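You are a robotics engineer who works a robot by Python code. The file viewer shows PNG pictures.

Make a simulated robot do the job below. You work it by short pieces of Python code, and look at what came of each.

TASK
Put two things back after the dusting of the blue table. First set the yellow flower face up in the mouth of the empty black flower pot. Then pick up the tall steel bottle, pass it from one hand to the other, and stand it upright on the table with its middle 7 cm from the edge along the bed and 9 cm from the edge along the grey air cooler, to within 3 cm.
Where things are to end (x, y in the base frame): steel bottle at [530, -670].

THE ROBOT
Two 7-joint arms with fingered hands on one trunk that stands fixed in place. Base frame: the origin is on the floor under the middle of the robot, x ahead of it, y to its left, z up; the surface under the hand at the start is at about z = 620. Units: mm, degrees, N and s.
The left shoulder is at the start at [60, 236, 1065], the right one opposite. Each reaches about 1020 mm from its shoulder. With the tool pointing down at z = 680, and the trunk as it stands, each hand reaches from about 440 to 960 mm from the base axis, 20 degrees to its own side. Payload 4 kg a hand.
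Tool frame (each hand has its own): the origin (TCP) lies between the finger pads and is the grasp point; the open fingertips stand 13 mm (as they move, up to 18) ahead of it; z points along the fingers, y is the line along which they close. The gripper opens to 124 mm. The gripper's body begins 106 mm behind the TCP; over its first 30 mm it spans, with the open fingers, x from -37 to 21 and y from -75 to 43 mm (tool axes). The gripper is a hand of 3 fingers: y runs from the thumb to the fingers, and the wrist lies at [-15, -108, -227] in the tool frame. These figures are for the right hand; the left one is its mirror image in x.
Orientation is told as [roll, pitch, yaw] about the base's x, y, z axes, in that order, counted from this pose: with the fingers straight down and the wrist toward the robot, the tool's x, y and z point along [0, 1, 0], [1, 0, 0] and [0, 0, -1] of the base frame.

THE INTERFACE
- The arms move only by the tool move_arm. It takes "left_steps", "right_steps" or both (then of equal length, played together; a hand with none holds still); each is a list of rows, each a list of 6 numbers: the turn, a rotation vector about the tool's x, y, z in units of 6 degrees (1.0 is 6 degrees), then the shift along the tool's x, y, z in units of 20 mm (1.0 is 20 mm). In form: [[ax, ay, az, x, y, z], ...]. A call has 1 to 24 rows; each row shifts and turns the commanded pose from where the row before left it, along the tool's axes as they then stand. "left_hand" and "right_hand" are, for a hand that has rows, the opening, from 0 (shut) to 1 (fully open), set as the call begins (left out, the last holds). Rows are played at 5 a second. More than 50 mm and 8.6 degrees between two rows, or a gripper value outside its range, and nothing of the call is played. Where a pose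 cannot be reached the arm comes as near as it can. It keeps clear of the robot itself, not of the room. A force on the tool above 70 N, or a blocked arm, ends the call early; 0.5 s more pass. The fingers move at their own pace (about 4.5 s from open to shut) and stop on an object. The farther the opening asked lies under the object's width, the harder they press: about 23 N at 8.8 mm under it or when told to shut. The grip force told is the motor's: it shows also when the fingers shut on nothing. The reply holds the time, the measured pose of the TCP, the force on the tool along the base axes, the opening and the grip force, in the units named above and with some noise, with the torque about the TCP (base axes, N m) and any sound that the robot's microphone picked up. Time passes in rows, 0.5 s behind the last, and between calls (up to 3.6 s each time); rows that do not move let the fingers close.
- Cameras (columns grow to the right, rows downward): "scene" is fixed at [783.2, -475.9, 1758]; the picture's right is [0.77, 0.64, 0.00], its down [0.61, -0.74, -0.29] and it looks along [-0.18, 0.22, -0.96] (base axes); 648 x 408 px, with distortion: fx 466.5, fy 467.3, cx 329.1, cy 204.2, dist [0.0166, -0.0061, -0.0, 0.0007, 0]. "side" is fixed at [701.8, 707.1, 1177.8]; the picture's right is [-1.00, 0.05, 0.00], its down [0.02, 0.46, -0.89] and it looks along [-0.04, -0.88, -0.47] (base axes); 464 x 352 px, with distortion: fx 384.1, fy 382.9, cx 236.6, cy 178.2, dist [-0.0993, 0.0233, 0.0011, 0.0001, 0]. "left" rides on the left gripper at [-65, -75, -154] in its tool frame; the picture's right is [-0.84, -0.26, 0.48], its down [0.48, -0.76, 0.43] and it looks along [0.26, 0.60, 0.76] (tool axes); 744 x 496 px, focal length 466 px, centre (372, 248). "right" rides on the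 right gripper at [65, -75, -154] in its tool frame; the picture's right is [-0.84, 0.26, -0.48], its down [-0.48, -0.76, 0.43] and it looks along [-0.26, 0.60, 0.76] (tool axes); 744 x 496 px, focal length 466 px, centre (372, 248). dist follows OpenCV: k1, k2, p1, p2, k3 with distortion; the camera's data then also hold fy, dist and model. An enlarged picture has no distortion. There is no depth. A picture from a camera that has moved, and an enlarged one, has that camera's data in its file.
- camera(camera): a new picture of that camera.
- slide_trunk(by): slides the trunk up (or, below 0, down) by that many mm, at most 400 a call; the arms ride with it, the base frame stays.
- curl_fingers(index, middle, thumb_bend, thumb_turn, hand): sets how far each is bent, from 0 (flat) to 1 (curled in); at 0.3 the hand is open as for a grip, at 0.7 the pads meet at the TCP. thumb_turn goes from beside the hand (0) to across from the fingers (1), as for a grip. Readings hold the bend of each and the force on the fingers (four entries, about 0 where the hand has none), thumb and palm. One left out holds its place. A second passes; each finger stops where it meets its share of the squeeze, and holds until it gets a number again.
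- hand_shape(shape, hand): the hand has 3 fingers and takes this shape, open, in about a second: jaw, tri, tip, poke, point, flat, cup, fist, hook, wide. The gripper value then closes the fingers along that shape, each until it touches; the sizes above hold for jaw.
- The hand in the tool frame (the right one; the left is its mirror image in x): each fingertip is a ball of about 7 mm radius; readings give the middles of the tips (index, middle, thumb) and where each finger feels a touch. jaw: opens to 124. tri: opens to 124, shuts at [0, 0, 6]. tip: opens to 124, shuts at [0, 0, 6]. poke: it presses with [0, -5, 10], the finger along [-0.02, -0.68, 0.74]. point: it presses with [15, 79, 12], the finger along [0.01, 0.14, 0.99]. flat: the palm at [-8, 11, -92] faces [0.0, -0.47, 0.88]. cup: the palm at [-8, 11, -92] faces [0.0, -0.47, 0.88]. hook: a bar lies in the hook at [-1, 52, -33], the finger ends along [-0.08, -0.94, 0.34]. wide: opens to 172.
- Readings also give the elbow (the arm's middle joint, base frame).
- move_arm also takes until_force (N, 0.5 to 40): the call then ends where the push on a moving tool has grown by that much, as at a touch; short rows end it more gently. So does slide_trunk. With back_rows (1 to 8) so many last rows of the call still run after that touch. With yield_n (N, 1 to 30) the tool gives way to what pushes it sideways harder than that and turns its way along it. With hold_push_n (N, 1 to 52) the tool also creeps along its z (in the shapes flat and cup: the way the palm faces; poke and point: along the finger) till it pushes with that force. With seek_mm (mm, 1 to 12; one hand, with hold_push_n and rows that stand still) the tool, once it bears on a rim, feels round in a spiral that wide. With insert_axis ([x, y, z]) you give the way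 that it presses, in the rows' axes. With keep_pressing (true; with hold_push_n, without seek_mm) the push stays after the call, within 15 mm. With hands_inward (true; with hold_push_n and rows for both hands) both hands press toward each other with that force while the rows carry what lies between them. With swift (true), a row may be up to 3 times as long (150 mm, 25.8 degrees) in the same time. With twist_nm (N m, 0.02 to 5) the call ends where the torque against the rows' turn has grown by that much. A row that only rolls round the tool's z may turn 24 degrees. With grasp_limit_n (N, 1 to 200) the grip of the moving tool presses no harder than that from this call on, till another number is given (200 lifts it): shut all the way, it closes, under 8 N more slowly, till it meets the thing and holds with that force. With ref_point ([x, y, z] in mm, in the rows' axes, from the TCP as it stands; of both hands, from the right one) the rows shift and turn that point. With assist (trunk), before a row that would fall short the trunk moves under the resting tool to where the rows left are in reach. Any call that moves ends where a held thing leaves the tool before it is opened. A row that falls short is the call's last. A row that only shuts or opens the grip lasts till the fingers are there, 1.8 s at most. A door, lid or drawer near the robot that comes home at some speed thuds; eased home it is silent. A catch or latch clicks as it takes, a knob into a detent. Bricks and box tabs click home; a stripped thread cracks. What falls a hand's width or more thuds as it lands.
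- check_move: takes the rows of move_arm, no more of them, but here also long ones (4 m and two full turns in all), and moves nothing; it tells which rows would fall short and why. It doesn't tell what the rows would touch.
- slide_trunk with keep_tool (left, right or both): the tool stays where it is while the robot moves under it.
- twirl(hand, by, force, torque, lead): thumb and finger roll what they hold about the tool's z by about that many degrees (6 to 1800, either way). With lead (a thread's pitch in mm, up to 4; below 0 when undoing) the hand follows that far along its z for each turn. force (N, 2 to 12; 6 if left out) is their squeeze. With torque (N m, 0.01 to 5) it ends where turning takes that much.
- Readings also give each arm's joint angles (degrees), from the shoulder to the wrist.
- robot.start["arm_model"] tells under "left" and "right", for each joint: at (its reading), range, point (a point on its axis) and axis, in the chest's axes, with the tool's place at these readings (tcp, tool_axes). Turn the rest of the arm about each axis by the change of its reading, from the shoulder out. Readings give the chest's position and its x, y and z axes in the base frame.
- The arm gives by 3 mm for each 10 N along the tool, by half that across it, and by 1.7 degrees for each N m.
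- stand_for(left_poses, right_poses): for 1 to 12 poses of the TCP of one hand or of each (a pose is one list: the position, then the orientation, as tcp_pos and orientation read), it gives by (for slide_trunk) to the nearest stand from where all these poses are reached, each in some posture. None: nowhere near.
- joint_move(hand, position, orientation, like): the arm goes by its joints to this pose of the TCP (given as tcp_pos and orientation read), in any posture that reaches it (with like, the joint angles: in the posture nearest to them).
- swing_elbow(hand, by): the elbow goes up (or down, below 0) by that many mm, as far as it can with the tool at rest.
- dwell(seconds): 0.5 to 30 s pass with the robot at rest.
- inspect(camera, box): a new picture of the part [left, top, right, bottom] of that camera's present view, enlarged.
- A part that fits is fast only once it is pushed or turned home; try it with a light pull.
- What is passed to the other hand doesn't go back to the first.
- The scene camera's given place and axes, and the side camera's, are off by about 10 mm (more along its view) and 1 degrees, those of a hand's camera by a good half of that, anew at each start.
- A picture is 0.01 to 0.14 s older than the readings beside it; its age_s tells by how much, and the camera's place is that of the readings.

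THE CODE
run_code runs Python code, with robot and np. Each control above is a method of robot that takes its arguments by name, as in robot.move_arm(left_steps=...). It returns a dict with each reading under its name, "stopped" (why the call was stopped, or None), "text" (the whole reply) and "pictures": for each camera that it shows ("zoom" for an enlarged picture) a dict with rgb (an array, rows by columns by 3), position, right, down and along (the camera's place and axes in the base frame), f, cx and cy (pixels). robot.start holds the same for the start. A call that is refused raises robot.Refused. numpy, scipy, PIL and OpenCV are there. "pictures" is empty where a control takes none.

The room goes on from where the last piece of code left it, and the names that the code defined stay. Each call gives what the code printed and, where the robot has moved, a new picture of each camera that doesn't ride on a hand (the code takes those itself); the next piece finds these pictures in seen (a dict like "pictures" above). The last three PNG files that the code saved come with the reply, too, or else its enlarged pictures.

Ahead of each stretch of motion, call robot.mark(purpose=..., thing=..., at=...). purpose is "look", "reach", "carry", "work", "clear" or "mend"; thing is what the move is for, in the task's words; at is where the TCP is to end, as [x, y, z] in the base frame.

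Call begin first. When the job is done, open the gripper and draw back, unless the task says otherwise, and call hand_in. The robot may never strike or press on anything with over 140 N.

Request:
begin()

```text
The code runs in /workdir/runs/start0.
time_s: 0.0
left_tcp_pos: [631.9, -50.3, 958.7]
left_orientation: [0.0, 0.0, -0.1]
left_contact_force: [-1.4, -0.1, 0.1]
left_ft_torque: [0.01, 0.04, 0.01]
left_gripper_width: 123.7
left_grip_force: 0.1
left_shape: jaw
left_bend: [0.3, 0.3, 0.3, 0.98]
left_finger forces: [0.0, 0.1, 0.0, 0.0, 0.0, 0.0]
left_fingertips: [[-7.7, 69.4, 5.2], [9.2, 68.8, 5.4], [-0.1, -68.8, 2.0]]
left_joint angles: [-43.7, 40.3, -15.1, 101.0, -59.2, 29.1, 77.8]
left_elbow: [270.5, 151.3, 1393.1]
right_tcp_pos: [487.1, -483.9, 960.8]
right_orientation: [0.1, 0.1, 0.0]
right_contact_force: [0.8, 0.3, 0.4]
right_ft_torque: [0.0, -0.01, 0.0]
right_gripper_width: 124.0
right_grip_force: 0.1
right_shape: jaw
right_bend: [0.3, 0.3, 0.3, 0.98]
right_finger forces: [0.0, 0.0, 0.0, 0.0, 0.0, 0.0]
right_fingertips: [[7.7, 68.7, 4.6], [-9.3, 68.4, 5.3], [-0.2, -69.3, 1.7]]
right_joint angles: [36.2, 2.2, 3.7, 124.1, 22.8, 13.6, -59.6]
right_elbow: [104.9, -399.7, 1426.2]
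trunk travel left (down, up): [-428.0, 162.0]
chest position: [2.7, -2.2, 1064.4]
chest axes: [[1.0, 0.0002, -0.0016], [-0.0002, 1.0, 0.0012], [0.0016, -0.0012, 1.0]]
at 0 s; pictures: scene, side
```

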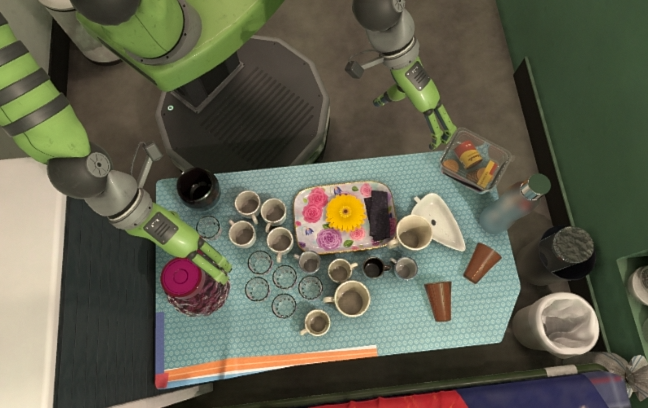

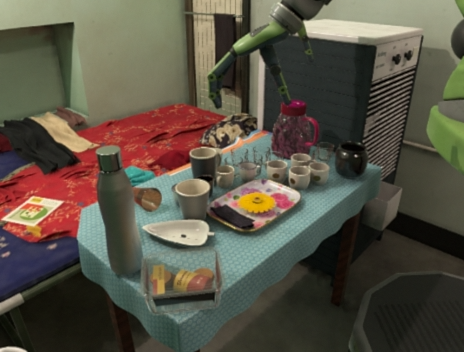

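```python
import numpy as np, cv2
from PIL import Image
print(robot.start.keys())
print(robot.start['arm_model'])
for k,v in robot.start['pictures'].items():
    print(k,{a:b for a,b in v.items() if a!='rgb'})
def save(p,name,scale=1):
    im=Image.fromarray(p['rgb'] if isinstance(p,dict) else p)
    if scale!=1: im=im.resize((int(im.width*scale),int(im.height*scale)),Image.LANCZOS)
    im.save(name)
r=robot.inspect(camera='scene',box=[140,110,560,400]); 
print(r['text']); z=r['pictures']['zoom']; print({a:b for a,b in z.items() if a!='rgb'}, z['rgb'].shape)
save(z,'a.png')
r=robot.inspect(camera='side',box=[60,80,400,340]); save(r['pictures']['zoom'],'b.png')
```

```text
dict_keys(['stopped', 'text', 'time_s', 'left_tcp_pos', 'left_orientation', 'left_contact_force', 'left_ft_torque', 'left_gripper_width', 'left_grip_force', 'left_shape', 'left_bend', 'left_finger forces', 'left_fingertips', 'left_joint angles', 'left_elbow', 'right_tcp_pos', 'right_orientation', 'right_contact_force', 'right_ft_torque', 'right_gripper_width', 'right_grip_force', 'right_shape', 'right_bend', 'right_finger forces', 'right_fingertips', 'right_joint angles', 'right_elbow', 'trunk travel left (down, up)', 'chest position', 'chest axes', 'pictures', 'arm_model'])
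{'left': {'at': [-43.7, 40.34, -15.08, 101.04, -59.21, 29.1, 77.76], 'range': [[-129.0, 129.0], [-84.0, 118.0], [-147.0, 147.0], [2.0, 147.0], [-164.0, 164.0], [-115.0, 115.0], [-172.0, 172.0]], 'point': [[58.5, 177.7, -161.5], [58.3, 236.9, 0.1], [113.9, 218.1, 103.9], [271.8, 153.9, 327.4], [367.6, 87.3, 282.1], [521.7, -32.9, 122.1], [563.9, -33.0, 66.3]], 'axis': [[-0.0015, 0.344, 0.939], [0.6913, 0.6788, -0.2476], [-0.4666, 0.1578, -0.8703], [0.5241, 0.842, -0.1283], [-0.61, 0.4762, 0.6334], [0.7789, 0.2131, 0.5899], [-0.6039, 0.0011, 0.797]], 'slides': [False, False, False, False, False, False, False], 'tcp': [629.9, -48.4, -104.3], 'tool_axes': [[-0.0003, 1.0, -0.0016], [1.0, 0.0003, 0.0027], [0.0027, -0.0016, -1.0]]}, 'right': {'at': [36.23, 2.21, 3.68, 124.06, 22.79, 13.64, -59.64], 'range': [[-129.0, 129.0], [-84.0, 118.0], [-147.0, 147.0], [2.0, 147.0], [-164.0, 164.0], [-115.0, 115.0], [-172.0, 172.0]], 'point': [[58.5, -175.5, -161.1], [58.3, -234.3, 0.7], [61.8, -277.6, 111.8], [103.1, -397.9, 362.4], [203.6, -444.9, 304.4], [375.8, -496.5, 126.9], [418.0, -496.6, 71.1]], 'axis': [[0.0015, 0.3418, -0.9398], [0.5906, 0.758, 0.2766], [0.0295, -0.3629, 0.9314], [0.5377, 0.7913, 0.2913], [0.6816, -0.2045, -0.7026], [0.688, 0.5062, 0.52], [0.6035, -0.0011, -0.7974]], 'slides': [False, False, False, False, False, False, False], 'tcp': [483.8, -481.7, -99.6], 'tool_axes': [[-0.0001, 1.0, -0.0015], [1.0, 0.0001, 0.0021], [0.0021, -0.0015, -1.0]]}}
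scene {'position': array([ 783.2, -475.9, 1758. ]), 'right': array([0.7708, 0.6371, 0.    ]), 'down': array([ 0.6098, -0.7377, -0.2898]), 'along': array([-0.1847,  0.2234, -0.9571]), 'f': 466.5, 'cx': 329.1, 'cy': 204.2, 'fy': 467.3, 'dist': array([ 0.0166, -0.0061, -0.    ,  0.0007,  0.    ]), 'model': 'radial', 'age_s': 0.094}
right {'position': array([ 412.3, -417.4, 1115.7]), 'right': array([ 0.2563, -0.8373,  0.483 ]), 'down': array([-0.7597, -0.4834, -0.4349]), 'along': array([ 0.5976, -0.2555, -0.7599]), 'f': 465.8, 'cx': 372.0, 'cy': 248.0, 'age_s': 0.051}
left {'position': array([ 557. , -115.7, 1112.2]), 'right': array([-0.2545, -0.8373, -0.4839]), 'down': array([-0.7606,  0.4823, -0.4347]), 'along': array([ 0.5974,  0.2574, -0.7596]), 'f': 465.8, 'cx': 372.0, 'cy': 248.0, 'age_s': 0.036}
side {'position': array([ 701.8,  707.1, 1177.8]), 'right': array([-0.9989,  0.0466,  0.    ]), 'down': array([ 0.0217,  0.4646, -0.8852]), 'along': array([-0.0413, -0.8843, -0.4651]), 'f': 384.1, 'cx': 236.6, 'cy': 178.2, 'fy': 382.9, 'dist': array([-0.0993,  0.0233,  0.0011,  0.0001,  0.    ]), 'model': 'radial', 'age_s': 0.071}
1.42 times; it has an f, cx and cy of its own
{'position': array([ 783.2, -475.9, 1758. ]), 'right': array([0.7708, 0.6371, 0.    ]), 'down': array([ 0.6098, -0.7377, -0.2898]), 'along': array([-0.1847,  0.2234, -0.9571]), 'f': 663.2, 'cx': 294.7, 'cy': 133.4, 'age_s': 0.094} (411, 648, 3)
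at 0 s; pictures: a.png, b.png
```

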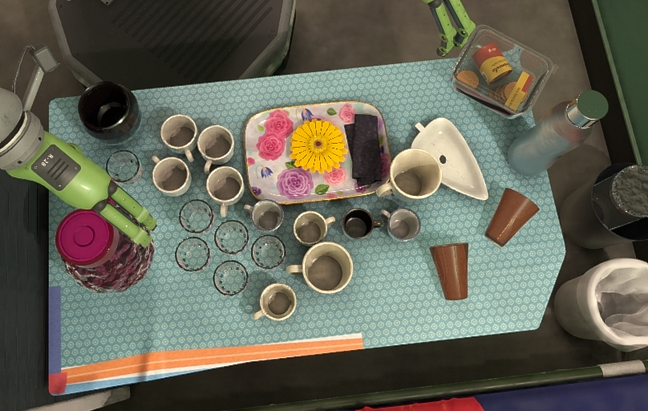

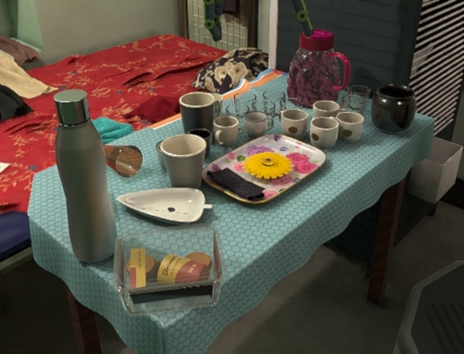

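```python
from scipy.spatial.transform import Rotation as Rot
def ray(p,u,v):
    fx=p['f']; fy=p.get('fy',fx)
    x=(u-p['cx'])/fx; y=(v-p['cy'])/fy
    if 'dist' in p:
        K=np.array([[fx,0,p['cx']],[0,fy,p['cy']],[0,0,1]])
        x,y=cv2.undistortPoints(np.array([[[u,v]]],float),K,np.array(p['dist']))[0,0]
    d=x*p['right']+y*p['down']+p['along']
    return np.array(p['position']),d/np.linalg.norm(d)
def onz(p,u,v,z):
    o,d=ray(p,u,v); return o+d*(z-o[2])/d[2]
def proj(p,X):
    X=np.array(X,float)-p['position']
    x,y,z=X@p['right'],X@p['down'],X@p['along']
    x=x/z;y=y/z
    if 'dist' in p:
        k1,k2,p1,p2,k3=p['dist']; r2=x*x+y*y; s=1+k1*r2+k2*r2*r2+k3*r2**3
        x,y=x*s+2*p1*x*y+p2*(r2+2*x*x), y*s+p1*(r2+2*y*y)+2*p2*x*y
    return np.stack([p['cx']+p['f']*x,p['cy']+p.get('fy',p['f'])*y],-1)
def tri(*rays):
    A=np.zeros((3,3));b=np.zeros(3)
    for o,d in rays:
        M=np.eye(3)-np.outer(d,d);A+=M;b+=M@o
    X=np.linalg.solve(A,b)
    return X,[float(np.linalg.norm(np.cross(X-o,d))) for o,d in rays]
Z={}
def zoom(cam,box,name,scale=1.5):
    r=robot.inspect(camera=cam,box=box); z=r['pictures']['zoom']; Z[name]=z
    save(z,name+'.png',scale); return z
S=robot.start['pictures']
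np.set_printoptions(precision=1,suppress=True)
zoom('scene',[280,165,420,265],'sf')
zoom('side',[205,165,310,245],'df',2)
zoom('side',[305,120,385,190],'dp',2)
```

```text
at 0 s; pictures: sf.png, df.png, dp.png
```

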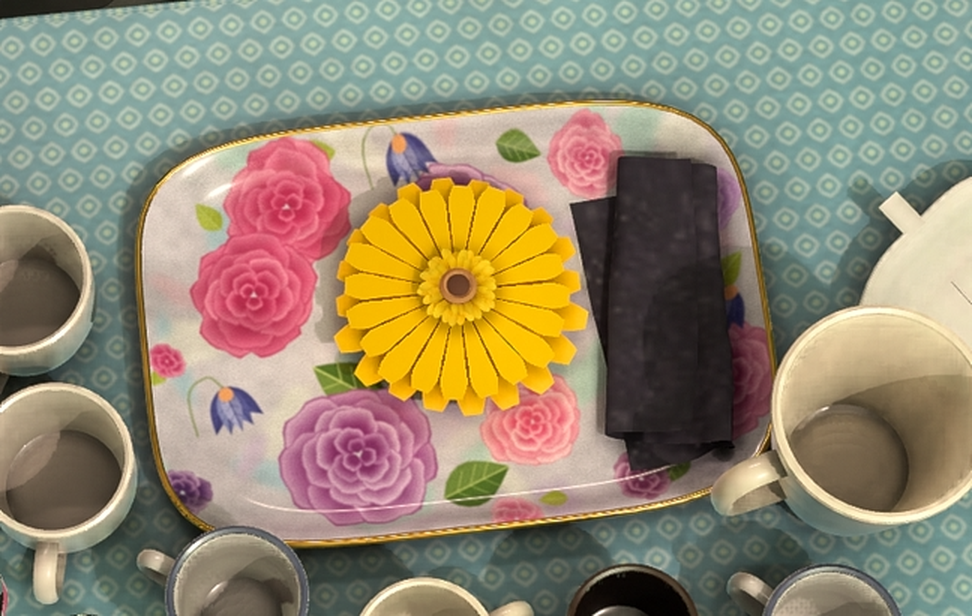

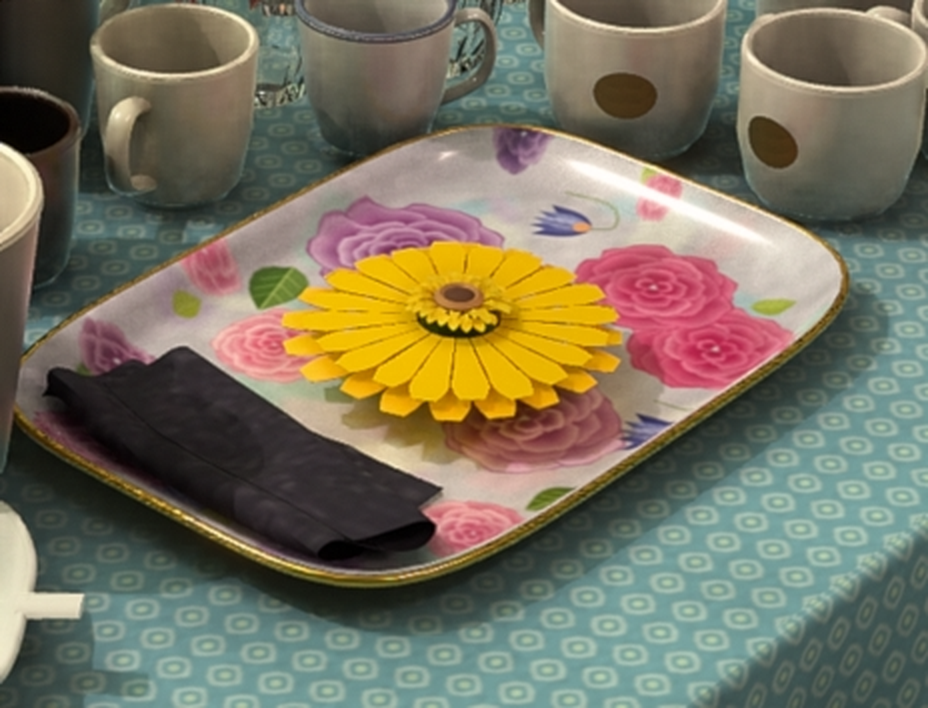

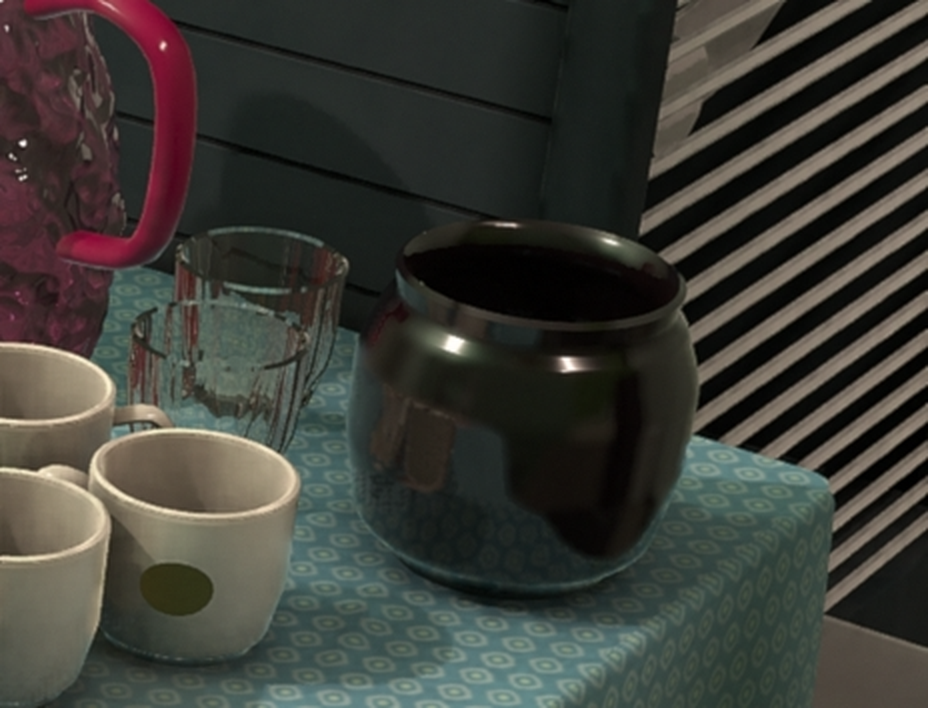

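```python
L0=robot.camera(camera='left')['pictures']['left']; R0=robot.camera(camera='right')['pictures']['right']
save(L0,'l.png',1.5); save(R0,'r.png',1.5)
zoom('scene',[140,140,280,240],'sp')
```

```text
at 0 s; pictures: l.png, r.png, sp.png
```

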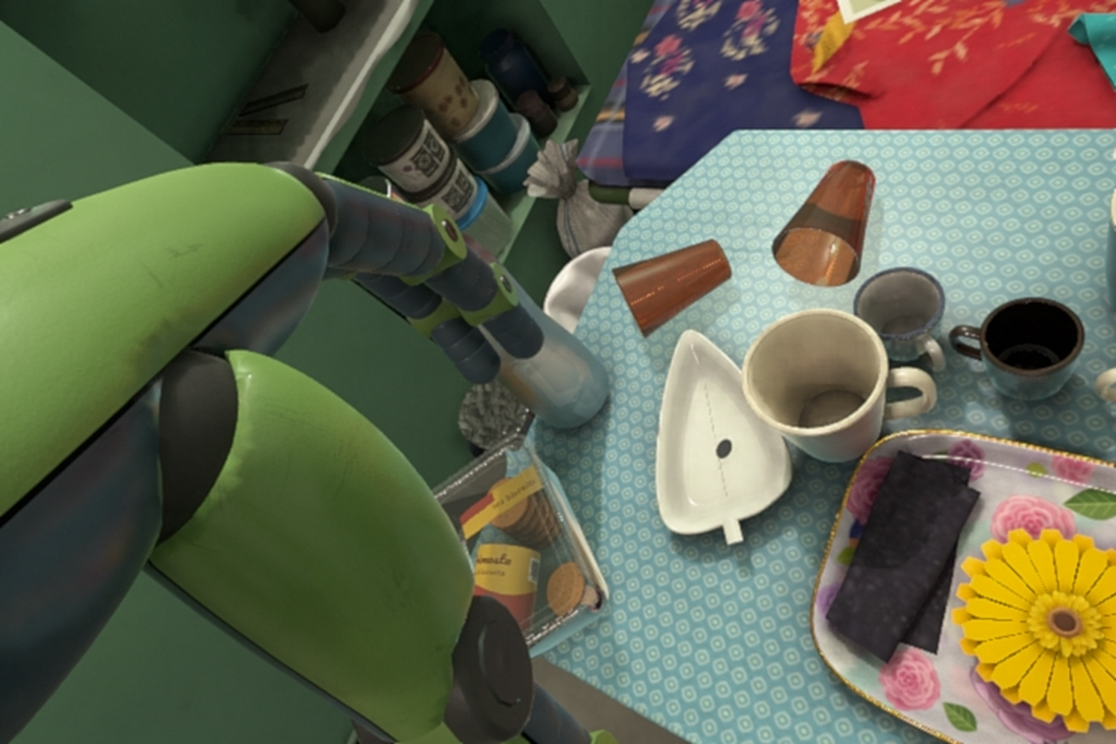

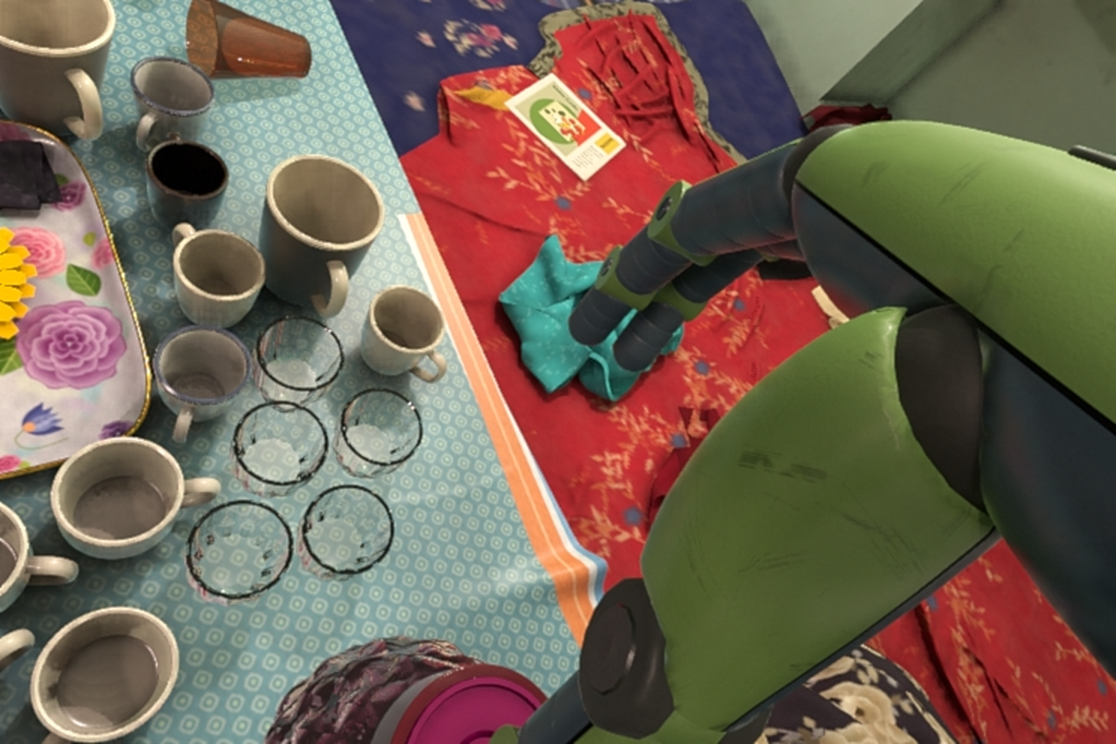

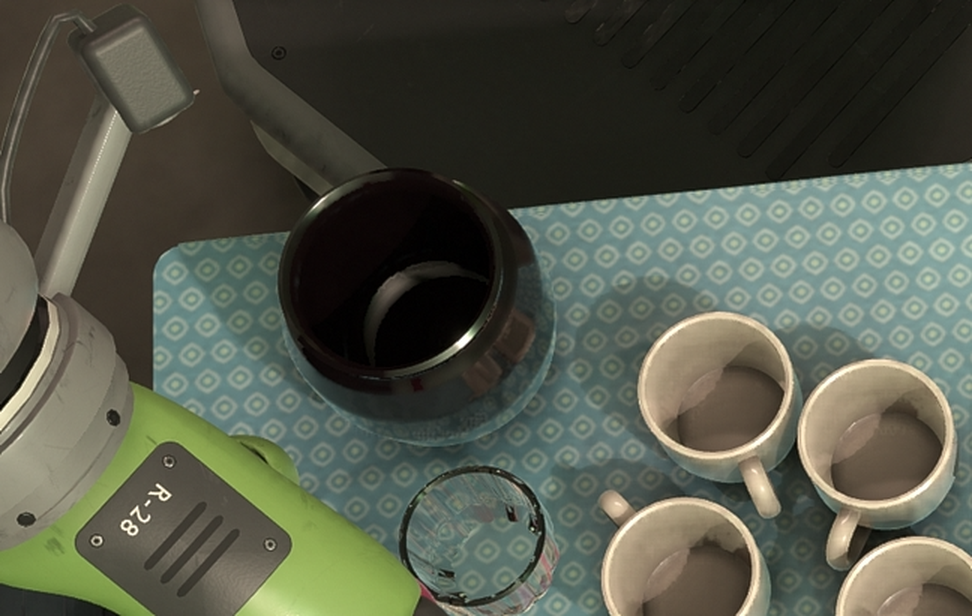

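```python
def zr(n,u,v,s): return ray(Z[n],u/s,v/s)
print('flower',tri(zr('sf',458,285,1.5),zr('df',458,293,2),ray(L0,1064/1.5,622/1.5)))
print('flower',tri(zr('sf',458,285,1.5),zr('df',458,293,2)))
print('pot',tri(zr('sp',391,273,1.5),zr('dp',540,275,2)))
for u,v in [(157,181),(157,388),(502,341),(521,287),(495,190),(440,151),(378,350)]:
    print((u,v),onz(S['scene'],u,v,620))
print(proj(S['scene'],[530,-670,620]),proj(S['side'],[530,-670,620]))
zoom('scene',[430,110,580,250],'sb')
zoom('side',[60,135,200,290],'db',2)
zoom('scene',[130,240,340,408],'sg')
```

```text
flower (array([ 607.9, -192.9,  636.4]), [9.426171065193149, 5.783993556786351, 10.979963338298841])
flower (array([ 606.4, -201.9,  635.3]), [3.452527635331594, 3.4525276353315])
pot (array([ 288.3, -394.2,  699.4]), [9.503514441615428, 9.503514441615424])
(157, 181) [ 181.  -445.4  620. ]
(157, 388) [ 539.6 -794.7  620. ]
(502, 341) [1086.5 -210.   620. ]
(521, 287) [1052.7  -76.1  620. ]
(495, 190) [867.4  90.2 620. ]
(440, 151) [695.7  88.7 620. ]
(378, 350) [ 876.4 -410.4  620. ]
[192.7 340.8] [264.4 139.6]
at 0 s; pictures: sb.png, db.png, sg.png
```

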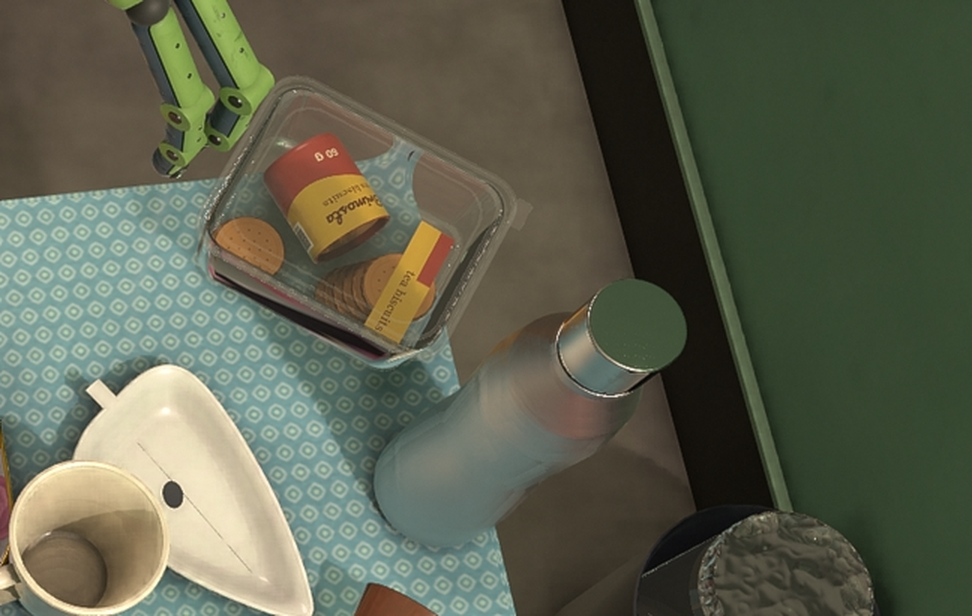

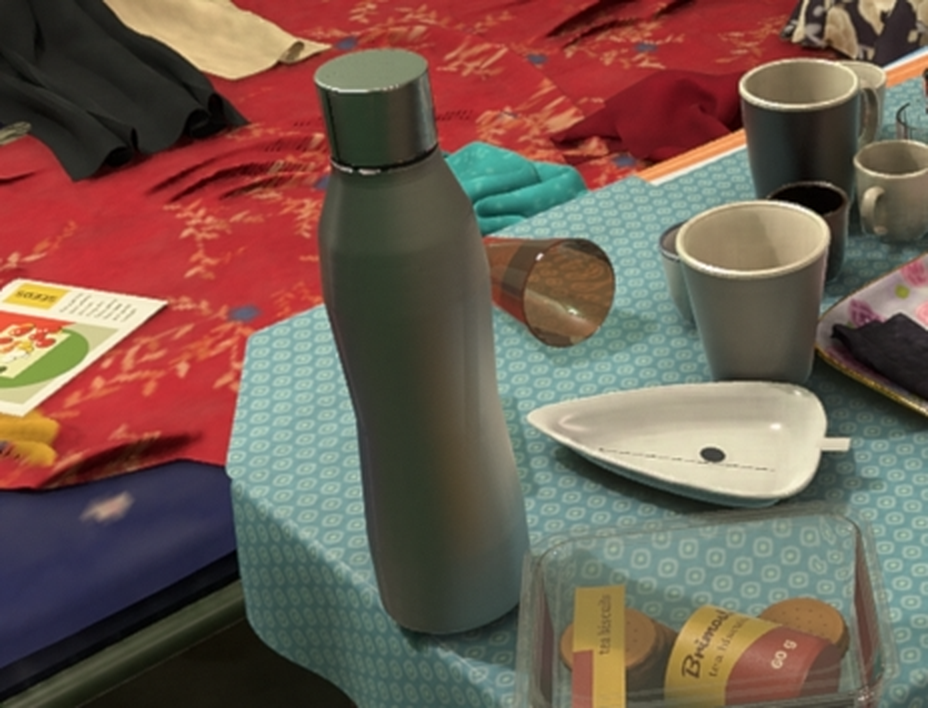

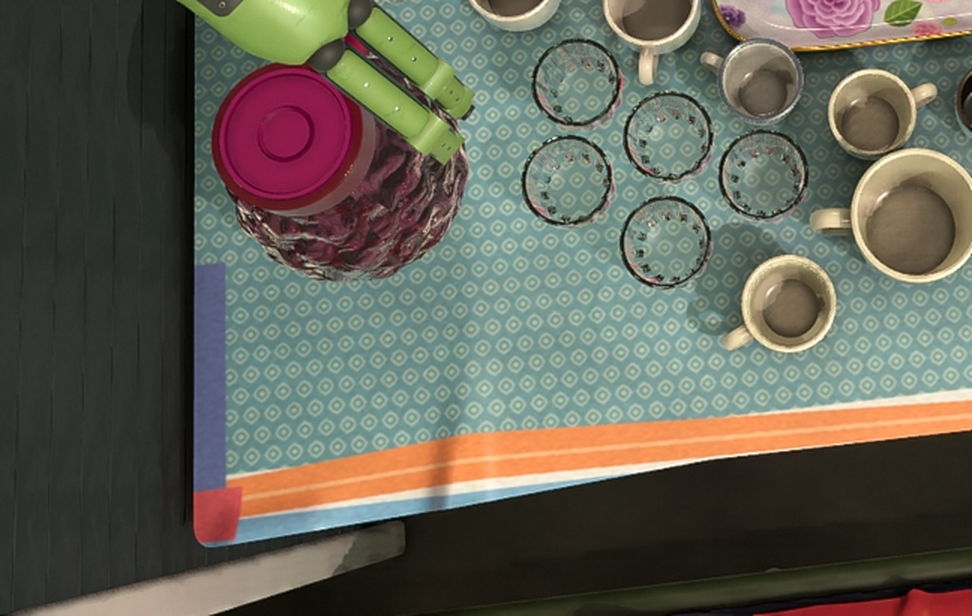

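```python
zoom('scene',[220,180,440,345],'sc',2)
zoom('side',[165,135,340,225],'dc',2.5)
zoom('side',[180,0,340,130],'dh',2.5)
```

```text
at 0 s; pictures: sc.png, dc.png, dh.png
```

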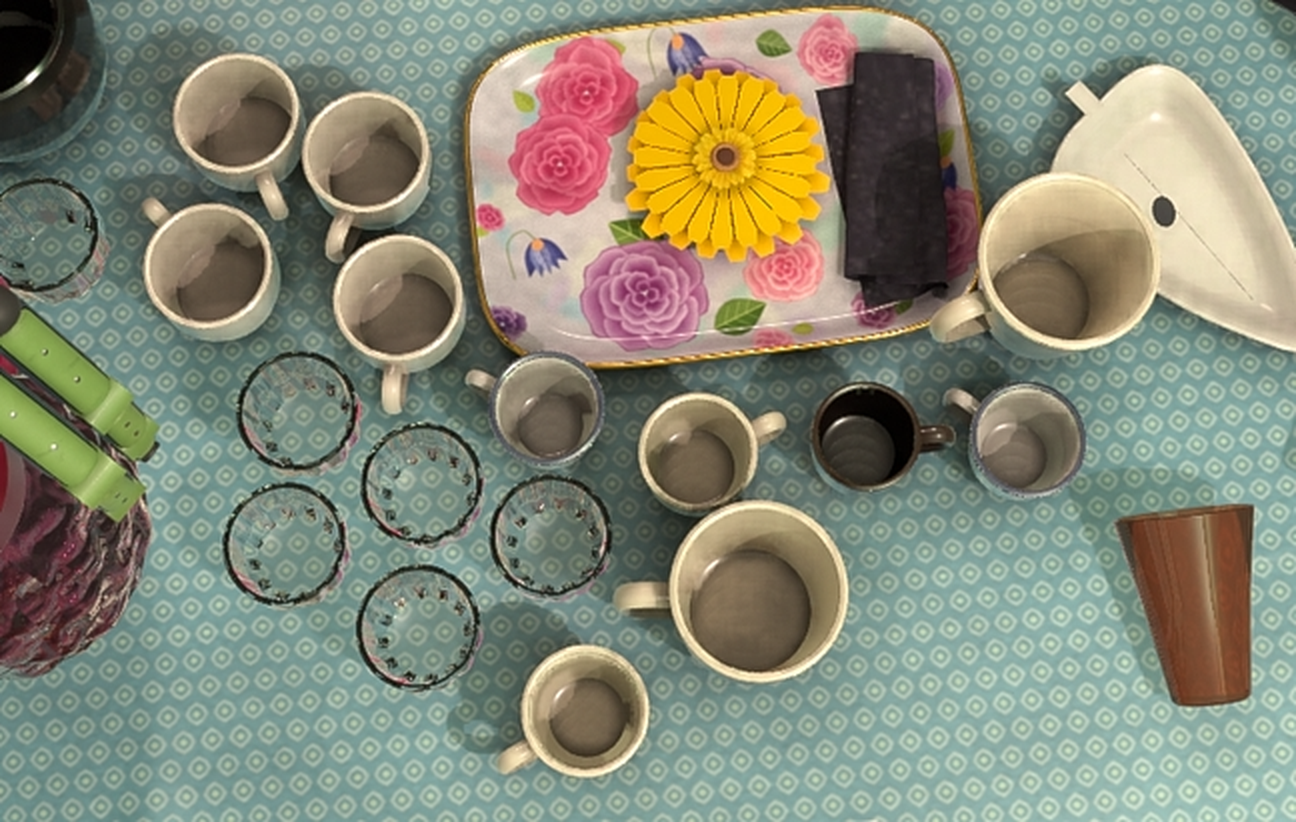

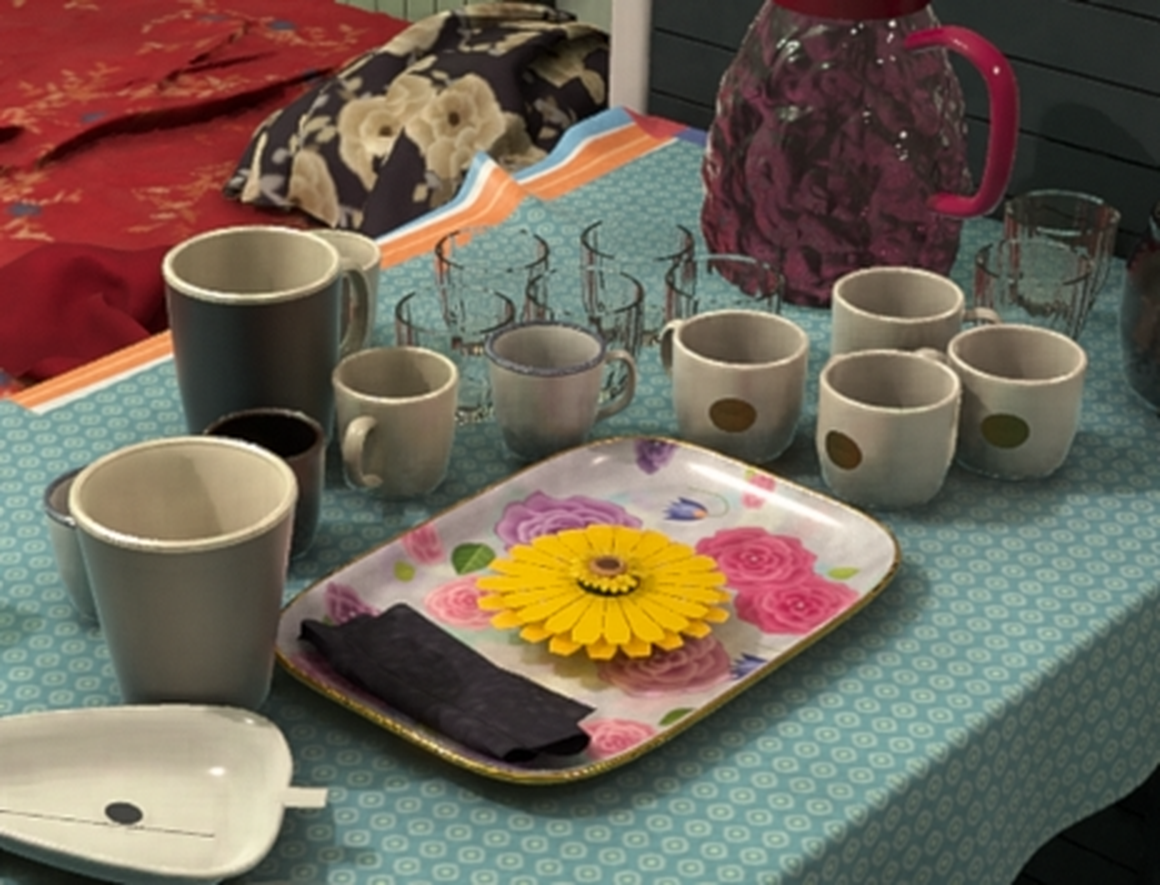

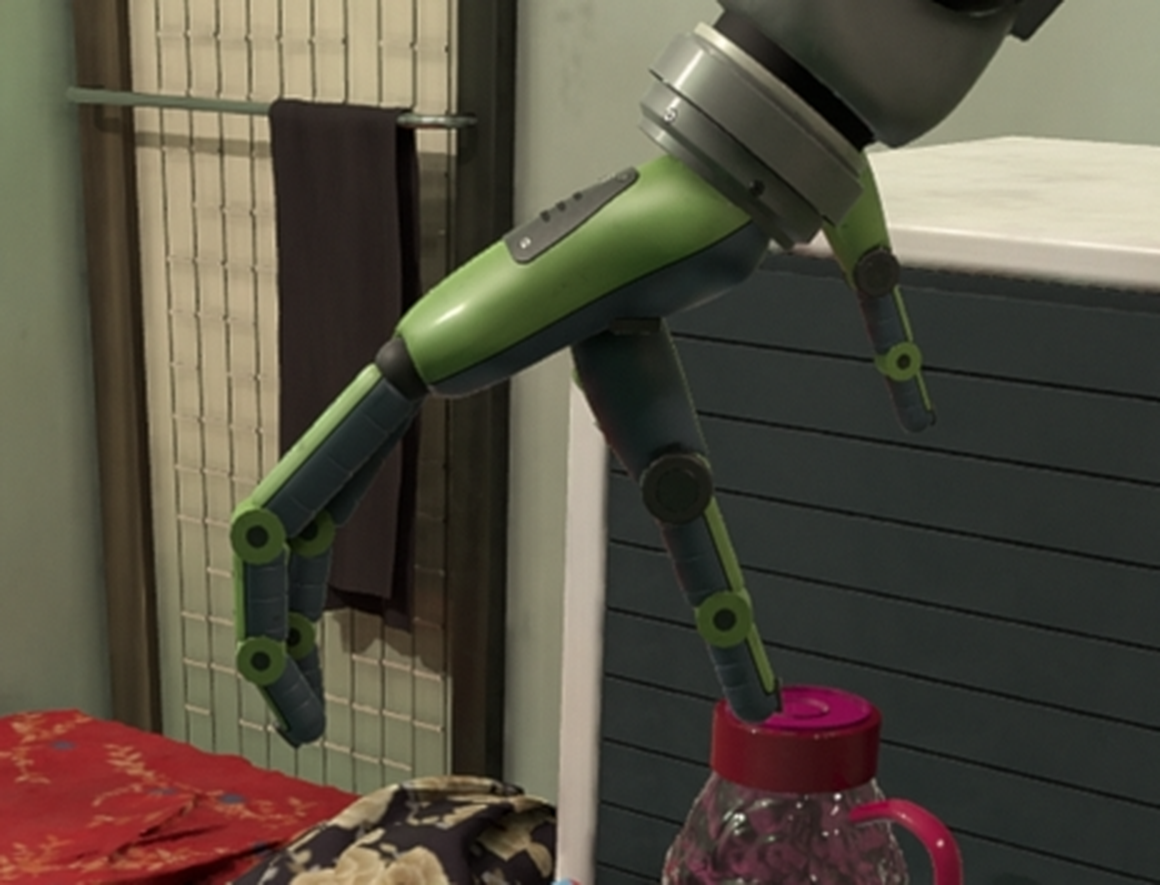

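```python
from scipy.optimize import least_squares
Z['L0']=L0; Z['R0']=R0
SC={'sf':1.5,'df':2,'dp':2,'sp':1.5,'sb':1.5,'db':2,'sg':1.5,'sc':2,'dc':2.5,'dh':2.5,'L0':1.5,'R0':1.5}
def camof(n): return {'s':'scene','d':'side','L':'left','R':'right'}[n[0]]
R_0=np.array([[0,1,0],[1,0,0],[0,0,-1.]]).T
def Rof(o): return Rot.from_euler('xyz',o,degrees=True).as_matrix()@R_0
def Oof(R): return Rot.from_matrix(R@R_0.T).as_euler('xyz',degrees=True)
st=robot.start
def tips(r,h): return np.array(r[h+'_tcp_pos'])+np.array(r[h+'_fingertips'])@Rof(r[h+'_orientation']).T
F={
'flower':{'sf':(458,285),'df':(458,293),'L0':(1064,622)},
'dot':{'sb':(173,494),'db':(712,455),'L0':(724,449)},
'tab':{'sb':(92,384),'db':(850,444),'L0':(735,542)},
'mugB':{'sc':(1069,261),'dc':(183,493),'L0':(816,371)},
'black':{'sc':(865,436),'L0':(1032,335),'R0':(187,169)},
'blue1':{'sc':(1029,440),'L0':(899,303),'R0':(172,87)},
'mugG':{'sc':(759,590),'dc':(251,264),'R0':(324,203)},
'cup1':{'sc':(697,452),'dc':(395,373),'R0':(219,262)},
'blue2':{'sc':(547,409),'dc':(546,348),'R0':(203,365)},
'cup2':{'sc':(586,710),'R0':(406,318)},
'cupA':{'sc':(397,300),'dc':(741,337),'R0':(118,490)},
'cupB':{'sc':(209,267),'dc':(898,293),'R0':(105,671)},
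'cupC':{'sc':(236,115),'dc':(1017,353)},
'cupD':{'sc':(366,153),'dc':(890,381)},
'g1':{'sc':(298,411),'R0':(239,549),'dc':(724,278)},
'g2':{'sc':(285,544),'R0':(347,530),'dc':(637,241)},
'g3':{'sc':(418,627),'R0':(380,427),'dc':(492,250)},
'g4':{'sc':(422,483),'R0':(280,443)},
'g5':{'sc':(551,536),'R0':(300,353)},
'rose1':{'sf':(286,208),'df':(715,350)},
'rose2':{'sf':(254,295),'df':(653,287)},
'rose3':{'sf':(358,455),'R0':(70,345)},
'rose4':{'sf':(585,154),'L0':(910,680)},
'jug':{'sg':(286,132),'dh':(800,710)},
'pot':{'sp':(391,273),'dp':(540,275)},
'cap':{'sb':(637,325),'db':(371,70)},
}
tl=tips(st,'left'); tr=tips(st,'right')
print(tl,tr)
for n in ['dh','sb','sc','sg','L0','R0']:
    print(n, proj(Z[n],tl)*SC[n], proj(Z[n],tr)*SC[n])
```

```text
[[701.3 -58.1 953.5]
 [700.7 -41.2 953.3]
 [563.1 -50.3 956.7]] [[ 555.8 -476.2  956.1]
 [ 555.5 -493.2  955.4]
 [ 417.8 -484.1  959.2]]
dh [[308.7 698.4]
 [310.9 714.8]
 [754.1 689.5]] [[618.3 428.4]
 [614.7 423.1]
 [911.8 415.6]]
sb [[188.9 121.1]
 [210.8  92.6]
 [-55.5 -78.7]] [[-733.6  653.2]
 [-763.5  686.2]
 [-998.8  450.6]]
sc [[1181.7 -211. ]
 [1206.5 -243.2]
 [ 905.3 -436.9]] [[ 138.5  390.7]
 [ 104.7  428. ]
 [-161.4  161.7]]
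sg [[1229.2 -376.3]
 [1247.4 -400. ]
 [1025.2 -543. ]] [[ 459.3   67.8]
 [ 434.3   95.3]
 [ 237.9 -101.2]]
L0 [[532.3 331. ]
 [489.8 358.6]
 [653.4 848.4]] [[11085.8 -2557.2]
 [13572.1 -3367.5]
 [-4168.2   431.9]]
R0 [[ -486.2  -732.3]
 [ -560.1  -784. ]
 [-1503.   -957.4]] [[586.  336.8]
 [628.  364.6]
 [466.  854.3]]
at 0 s; pictures: none, as the robot has not moved
```

```python
zoom('left',[270,170,400,270],'Lt',1.2); zoom('right',[350,170,480,270],'Rt',1.2)
zoom('scene',[360,70,470,160],'st',1.5)
SC.update(Lt=1.2,Rt=1.2,st=1.5)
for n in ['Lt','Rt','st']:
    print(n, Z[n]['f']*SC[n], proj(Z[n],tl)*SC[n], proj(Z[n],tr)*SC[n])
```

```text
Lt 2772.6 [[ 564.8  301.8]
 [ 395.8  411.3]
 [1045.  2354.8]] [[ 42443.2 -11159.5]
 [ 52309.4 -14375. ]
 [-18088.1    702.1]]
Rt 2772.6 [[-3953.  -3917.9]
 [-4246.4 -4123. ]
 [-7987.9 -4810.9]] [[ 301.7  324.7]
 [ 468.2  434.8]
 [-174.5 2378.3]]
st 3202.9500000000003 [[637.8 462.4]
 [671.9 418.2]
 [257.7 151.8]] [[ -796.8  1289.8]
 [ -843.4  1341.2]
 [-1209.3   974.9]]
at 0 s; pictures: Lt.png, Rt.png, st.png
```

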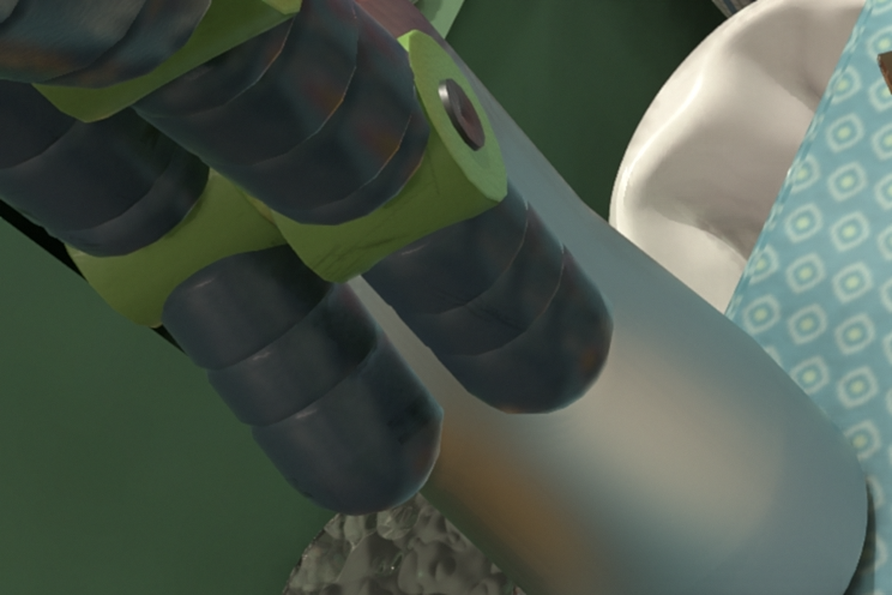

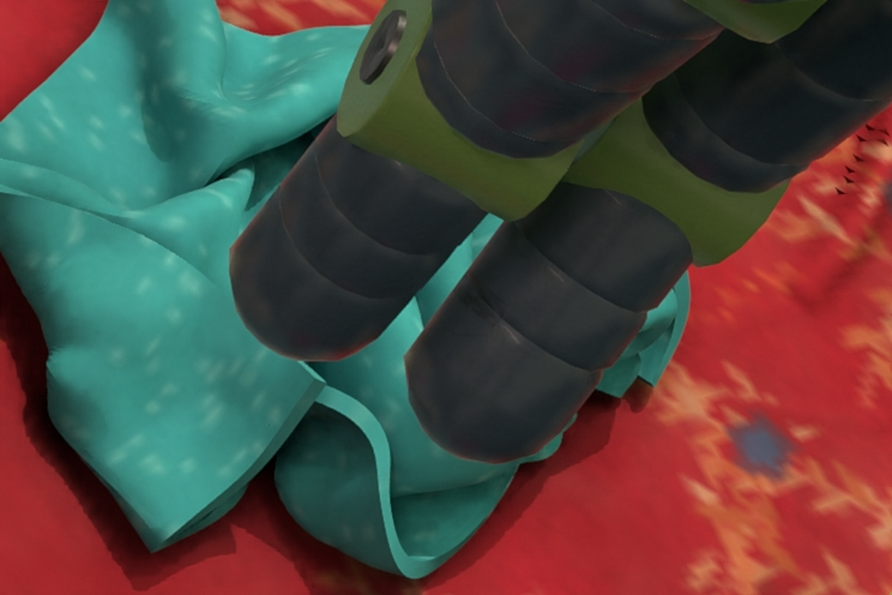

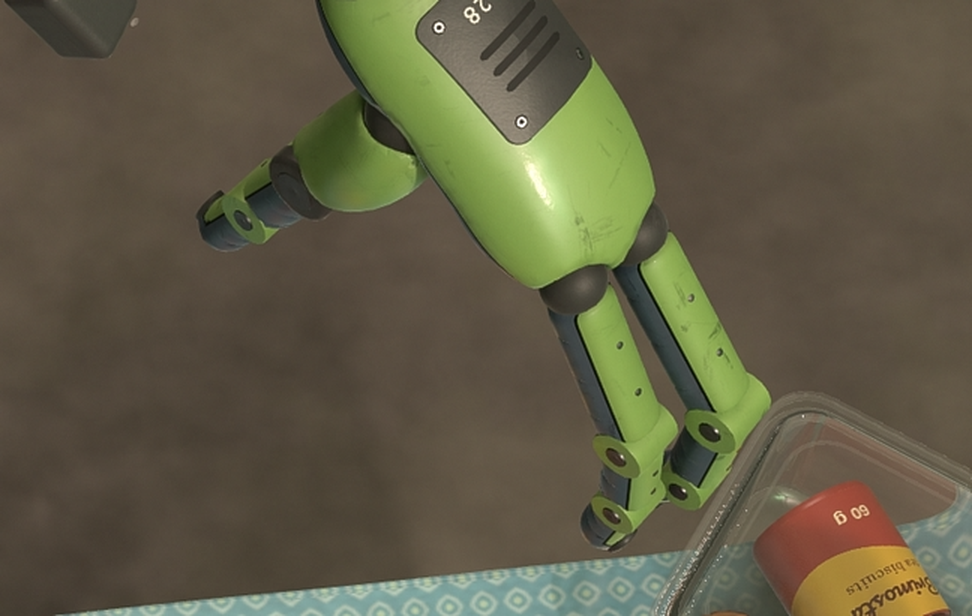

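```python
KN=[('Lt',tl[0],(523,325),1),('Lt',tl[1],(355,428),1),('Rt',tr[0],(319,271),1),('Rt',tr[1],(496,374),1),
('st',tl[0],(606,524),1.5),('st',tl[2],(224,226),1.5),('dh',tl[1],(303,722),2),('dh',tl[2],(753,700),2),('dh',tr[2],(915,416),2.5)]
cams=['scene','side','left','right']
def corr(p,c):
    M=np.array([p['right'],p['down'],p['along']],float).T
    U,_,Vt=np.linalg.svd(M); M=U@Vt
    q=dict(p); q['position']=np.array(p['position'])+M@c[:3]
    M2=M@Rot.from_rotvec(np.radians(c[3:6])).as_matrix()
    q['right'],q['down'],q['along']=M2.T
    return q
def BA(F,KN,verbose=True):
    names=list(F)
    X0=[tri(*[zr(n,*uv,SC[n]) for n,uv in F[k].items()])[0] for k in names]
    def res(x,rep=False):
        C={c:x[6*i:6*i+6] for i,c in enumerate(cams)}
        P={n:corr(Z[n],C[camof(n)]) for n in SC}
        out=[]
        for c in cams:
            s=1 if c in('scene','side') else .55
            out+=list(C[c]/(s*np.array([8,8,14,.8,.8,.8])))
        for i,k in enumerate(names):
            X=x[24+3*i:27+3*i]
            e=[]
            for n,uv in F[k].items():
                p=P[n]; d=(X-p['position'])@p['along']
                r=(proj(p,X)-np.array(uv)/SC[n])*d/p['f']; out+=list(r/0.8); e.append(round(float(np.linalg.norm(r)),1))
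            if rep: print(k,X,e)
        for n,X,uv,s in KN:
            p=P[n]; d=(X-p['position'])@p['along']
            r=(proj(p,X)-np.array(uv)/SC[n])*d/p['f']; out+=list(r/s)
            if rep: print(n,r)
        return np.array(out)
    x0=np.concatenate([np.zeros(24)]+X0)
    s=least_squares(res,x0,loss='soft_l1')
    if verbose: res(s.x,True)
    cov=np.linalg.inv(s.jac.T@s.jac)
    return {c:s.x[6*i:6*i+6] for i,c in enumerate(cams)},{k:s.x[24+3*i:27+3*i] for i,k in enumerate(names)},{k:np.sqrt(np.diag(cov))[24+3*i:27+3*i] for i,k in enumerate(names)}
CC,PT,SD=BA(F,KN)
np.set_printoptions(precision=2)
print(CC, SD['flower'],SD['pot'],SD['cap'])
np.set_printoptions(precision=1)
def P(n): return corr(Z[n],CC[camof(n)])
def cz(n,u,v,z): return onz(P(n),u/SC[n],v/SC[n],z)
def cr(n,u,v): return ray(P(n),u/SC[n],v/SC[n])
def cp(n,X): return proj(P(n),X)*SC[n]
```

```text
flower [ 604.2 -185.   653.5] [0.4, 0.1, 0.3]
dot [791.5 -61.6 626.6] [0.4, 0.2, 0.3]
tab [717.4 -43.4 644.6] [0.2, 0.2, 0.4]
mugB [ 769.2 -141.6  714.3] [1.0, 0.3, 1.5]
black [ 743.9 -258.2  677.8] [0.2, 0.1, 0.1]
blue1 [ 805.1 -211.4  675.8] [0.2, 0.2, 0.2]
mugG [ 749.7 -350.1  714.8] [0.1, 0.6, 0.6]
cup1 [ 687.2 -313.1  678.1] [0.8, 0.5, 1.4]
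blue2 [ 618.2 -341.7  674.4] [0.3, 0.3, 0.2]
cup2 [ 720.4 -437.5  682.1] [0.2, 0.2]
cupA [ 528.6 -345.4  676. ] [0.6, 0.3, 0.4]
cupB [ 447.4 -389.8  675.9] [0.3, 0.2, 0.2]
cupC [ 406.2 -324.3  675.2] [0.2, 0.2]
cupD [ 468.9 -299.1  675.2] [0.2, 0.2]
g1 [ 526.4 -416.   673.6] [0.3, 0.3, 0.1]
g2 [ 562.9 -466.8  671.9] [0.2, 0.2, 0.2]
g3 [ 636.1 -456.8  673. ] [0.1, 0.1, 0.0]
g4 [ 594.6 -405.4  673.3] [0.2, 0.2]
g5 [ 657.7 -386.7  674.5] [0.2, 0.2]
rose1 [ 522.4 -195.9  624. ] [0.1, 0.1]
rose2 [ 536.2 -233.7  624.7] [0.1, 0.1]
rose3 [ 612.5 -261.   626.2] [1.0, 0.7]
rose4 [ 606.7 -101.4  632. ] [0.1, 0.1]
jug [ 447.9 -545.2  803.4] [0.3, 0.3]
pot [ 290.7 -373.4  715.9] [0.1, 0.1]
cap [906.1  36.5 896.3] [0.2, 0.2]
Lt [ 0.1 -0.4]
Lt [ 0.3 -0.1]
Rt [ 0.2 -0.2]
Rt [-0.5  0.5]
st [-0.   0.3]
st [ 0.3 -0.9]
dh [0.1 0.3]
dh [ 1. -1.]
dh [-0.6 -0. ]
{'scene': array([ 0.03, -9.03, -6.89,  0.65,  0.32,  0.87]), 'side': array([ 0.24, -5.79, 16.99, -0.01,  0.08,  0.07]), 'left': array([ 2.79, -2.88, -4.03, -0.4 ,  0.17, -0.06]), 'right': array([-1.39,  4.05,  2.57, -0.06, -0.04,  0.31])} [1.64 1.41 2.47] [2.13 2.1  2.89] [1.82 2.12 2.04]
at 0 s; pictures: none, as the robot has not moved
```

```python
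zoom('left',[604,345,744,496],'Lf',1.5); zoom('side',[228,180,288,225],'df2',2.5); zoom('scene',[310,185,385,238],'sf2',2)
SC.update(Lf=1.5,df2=2.5,sf2=2)
```

```text
at 0 s; pictures: Lf.png, df2.png, sf2.png
```

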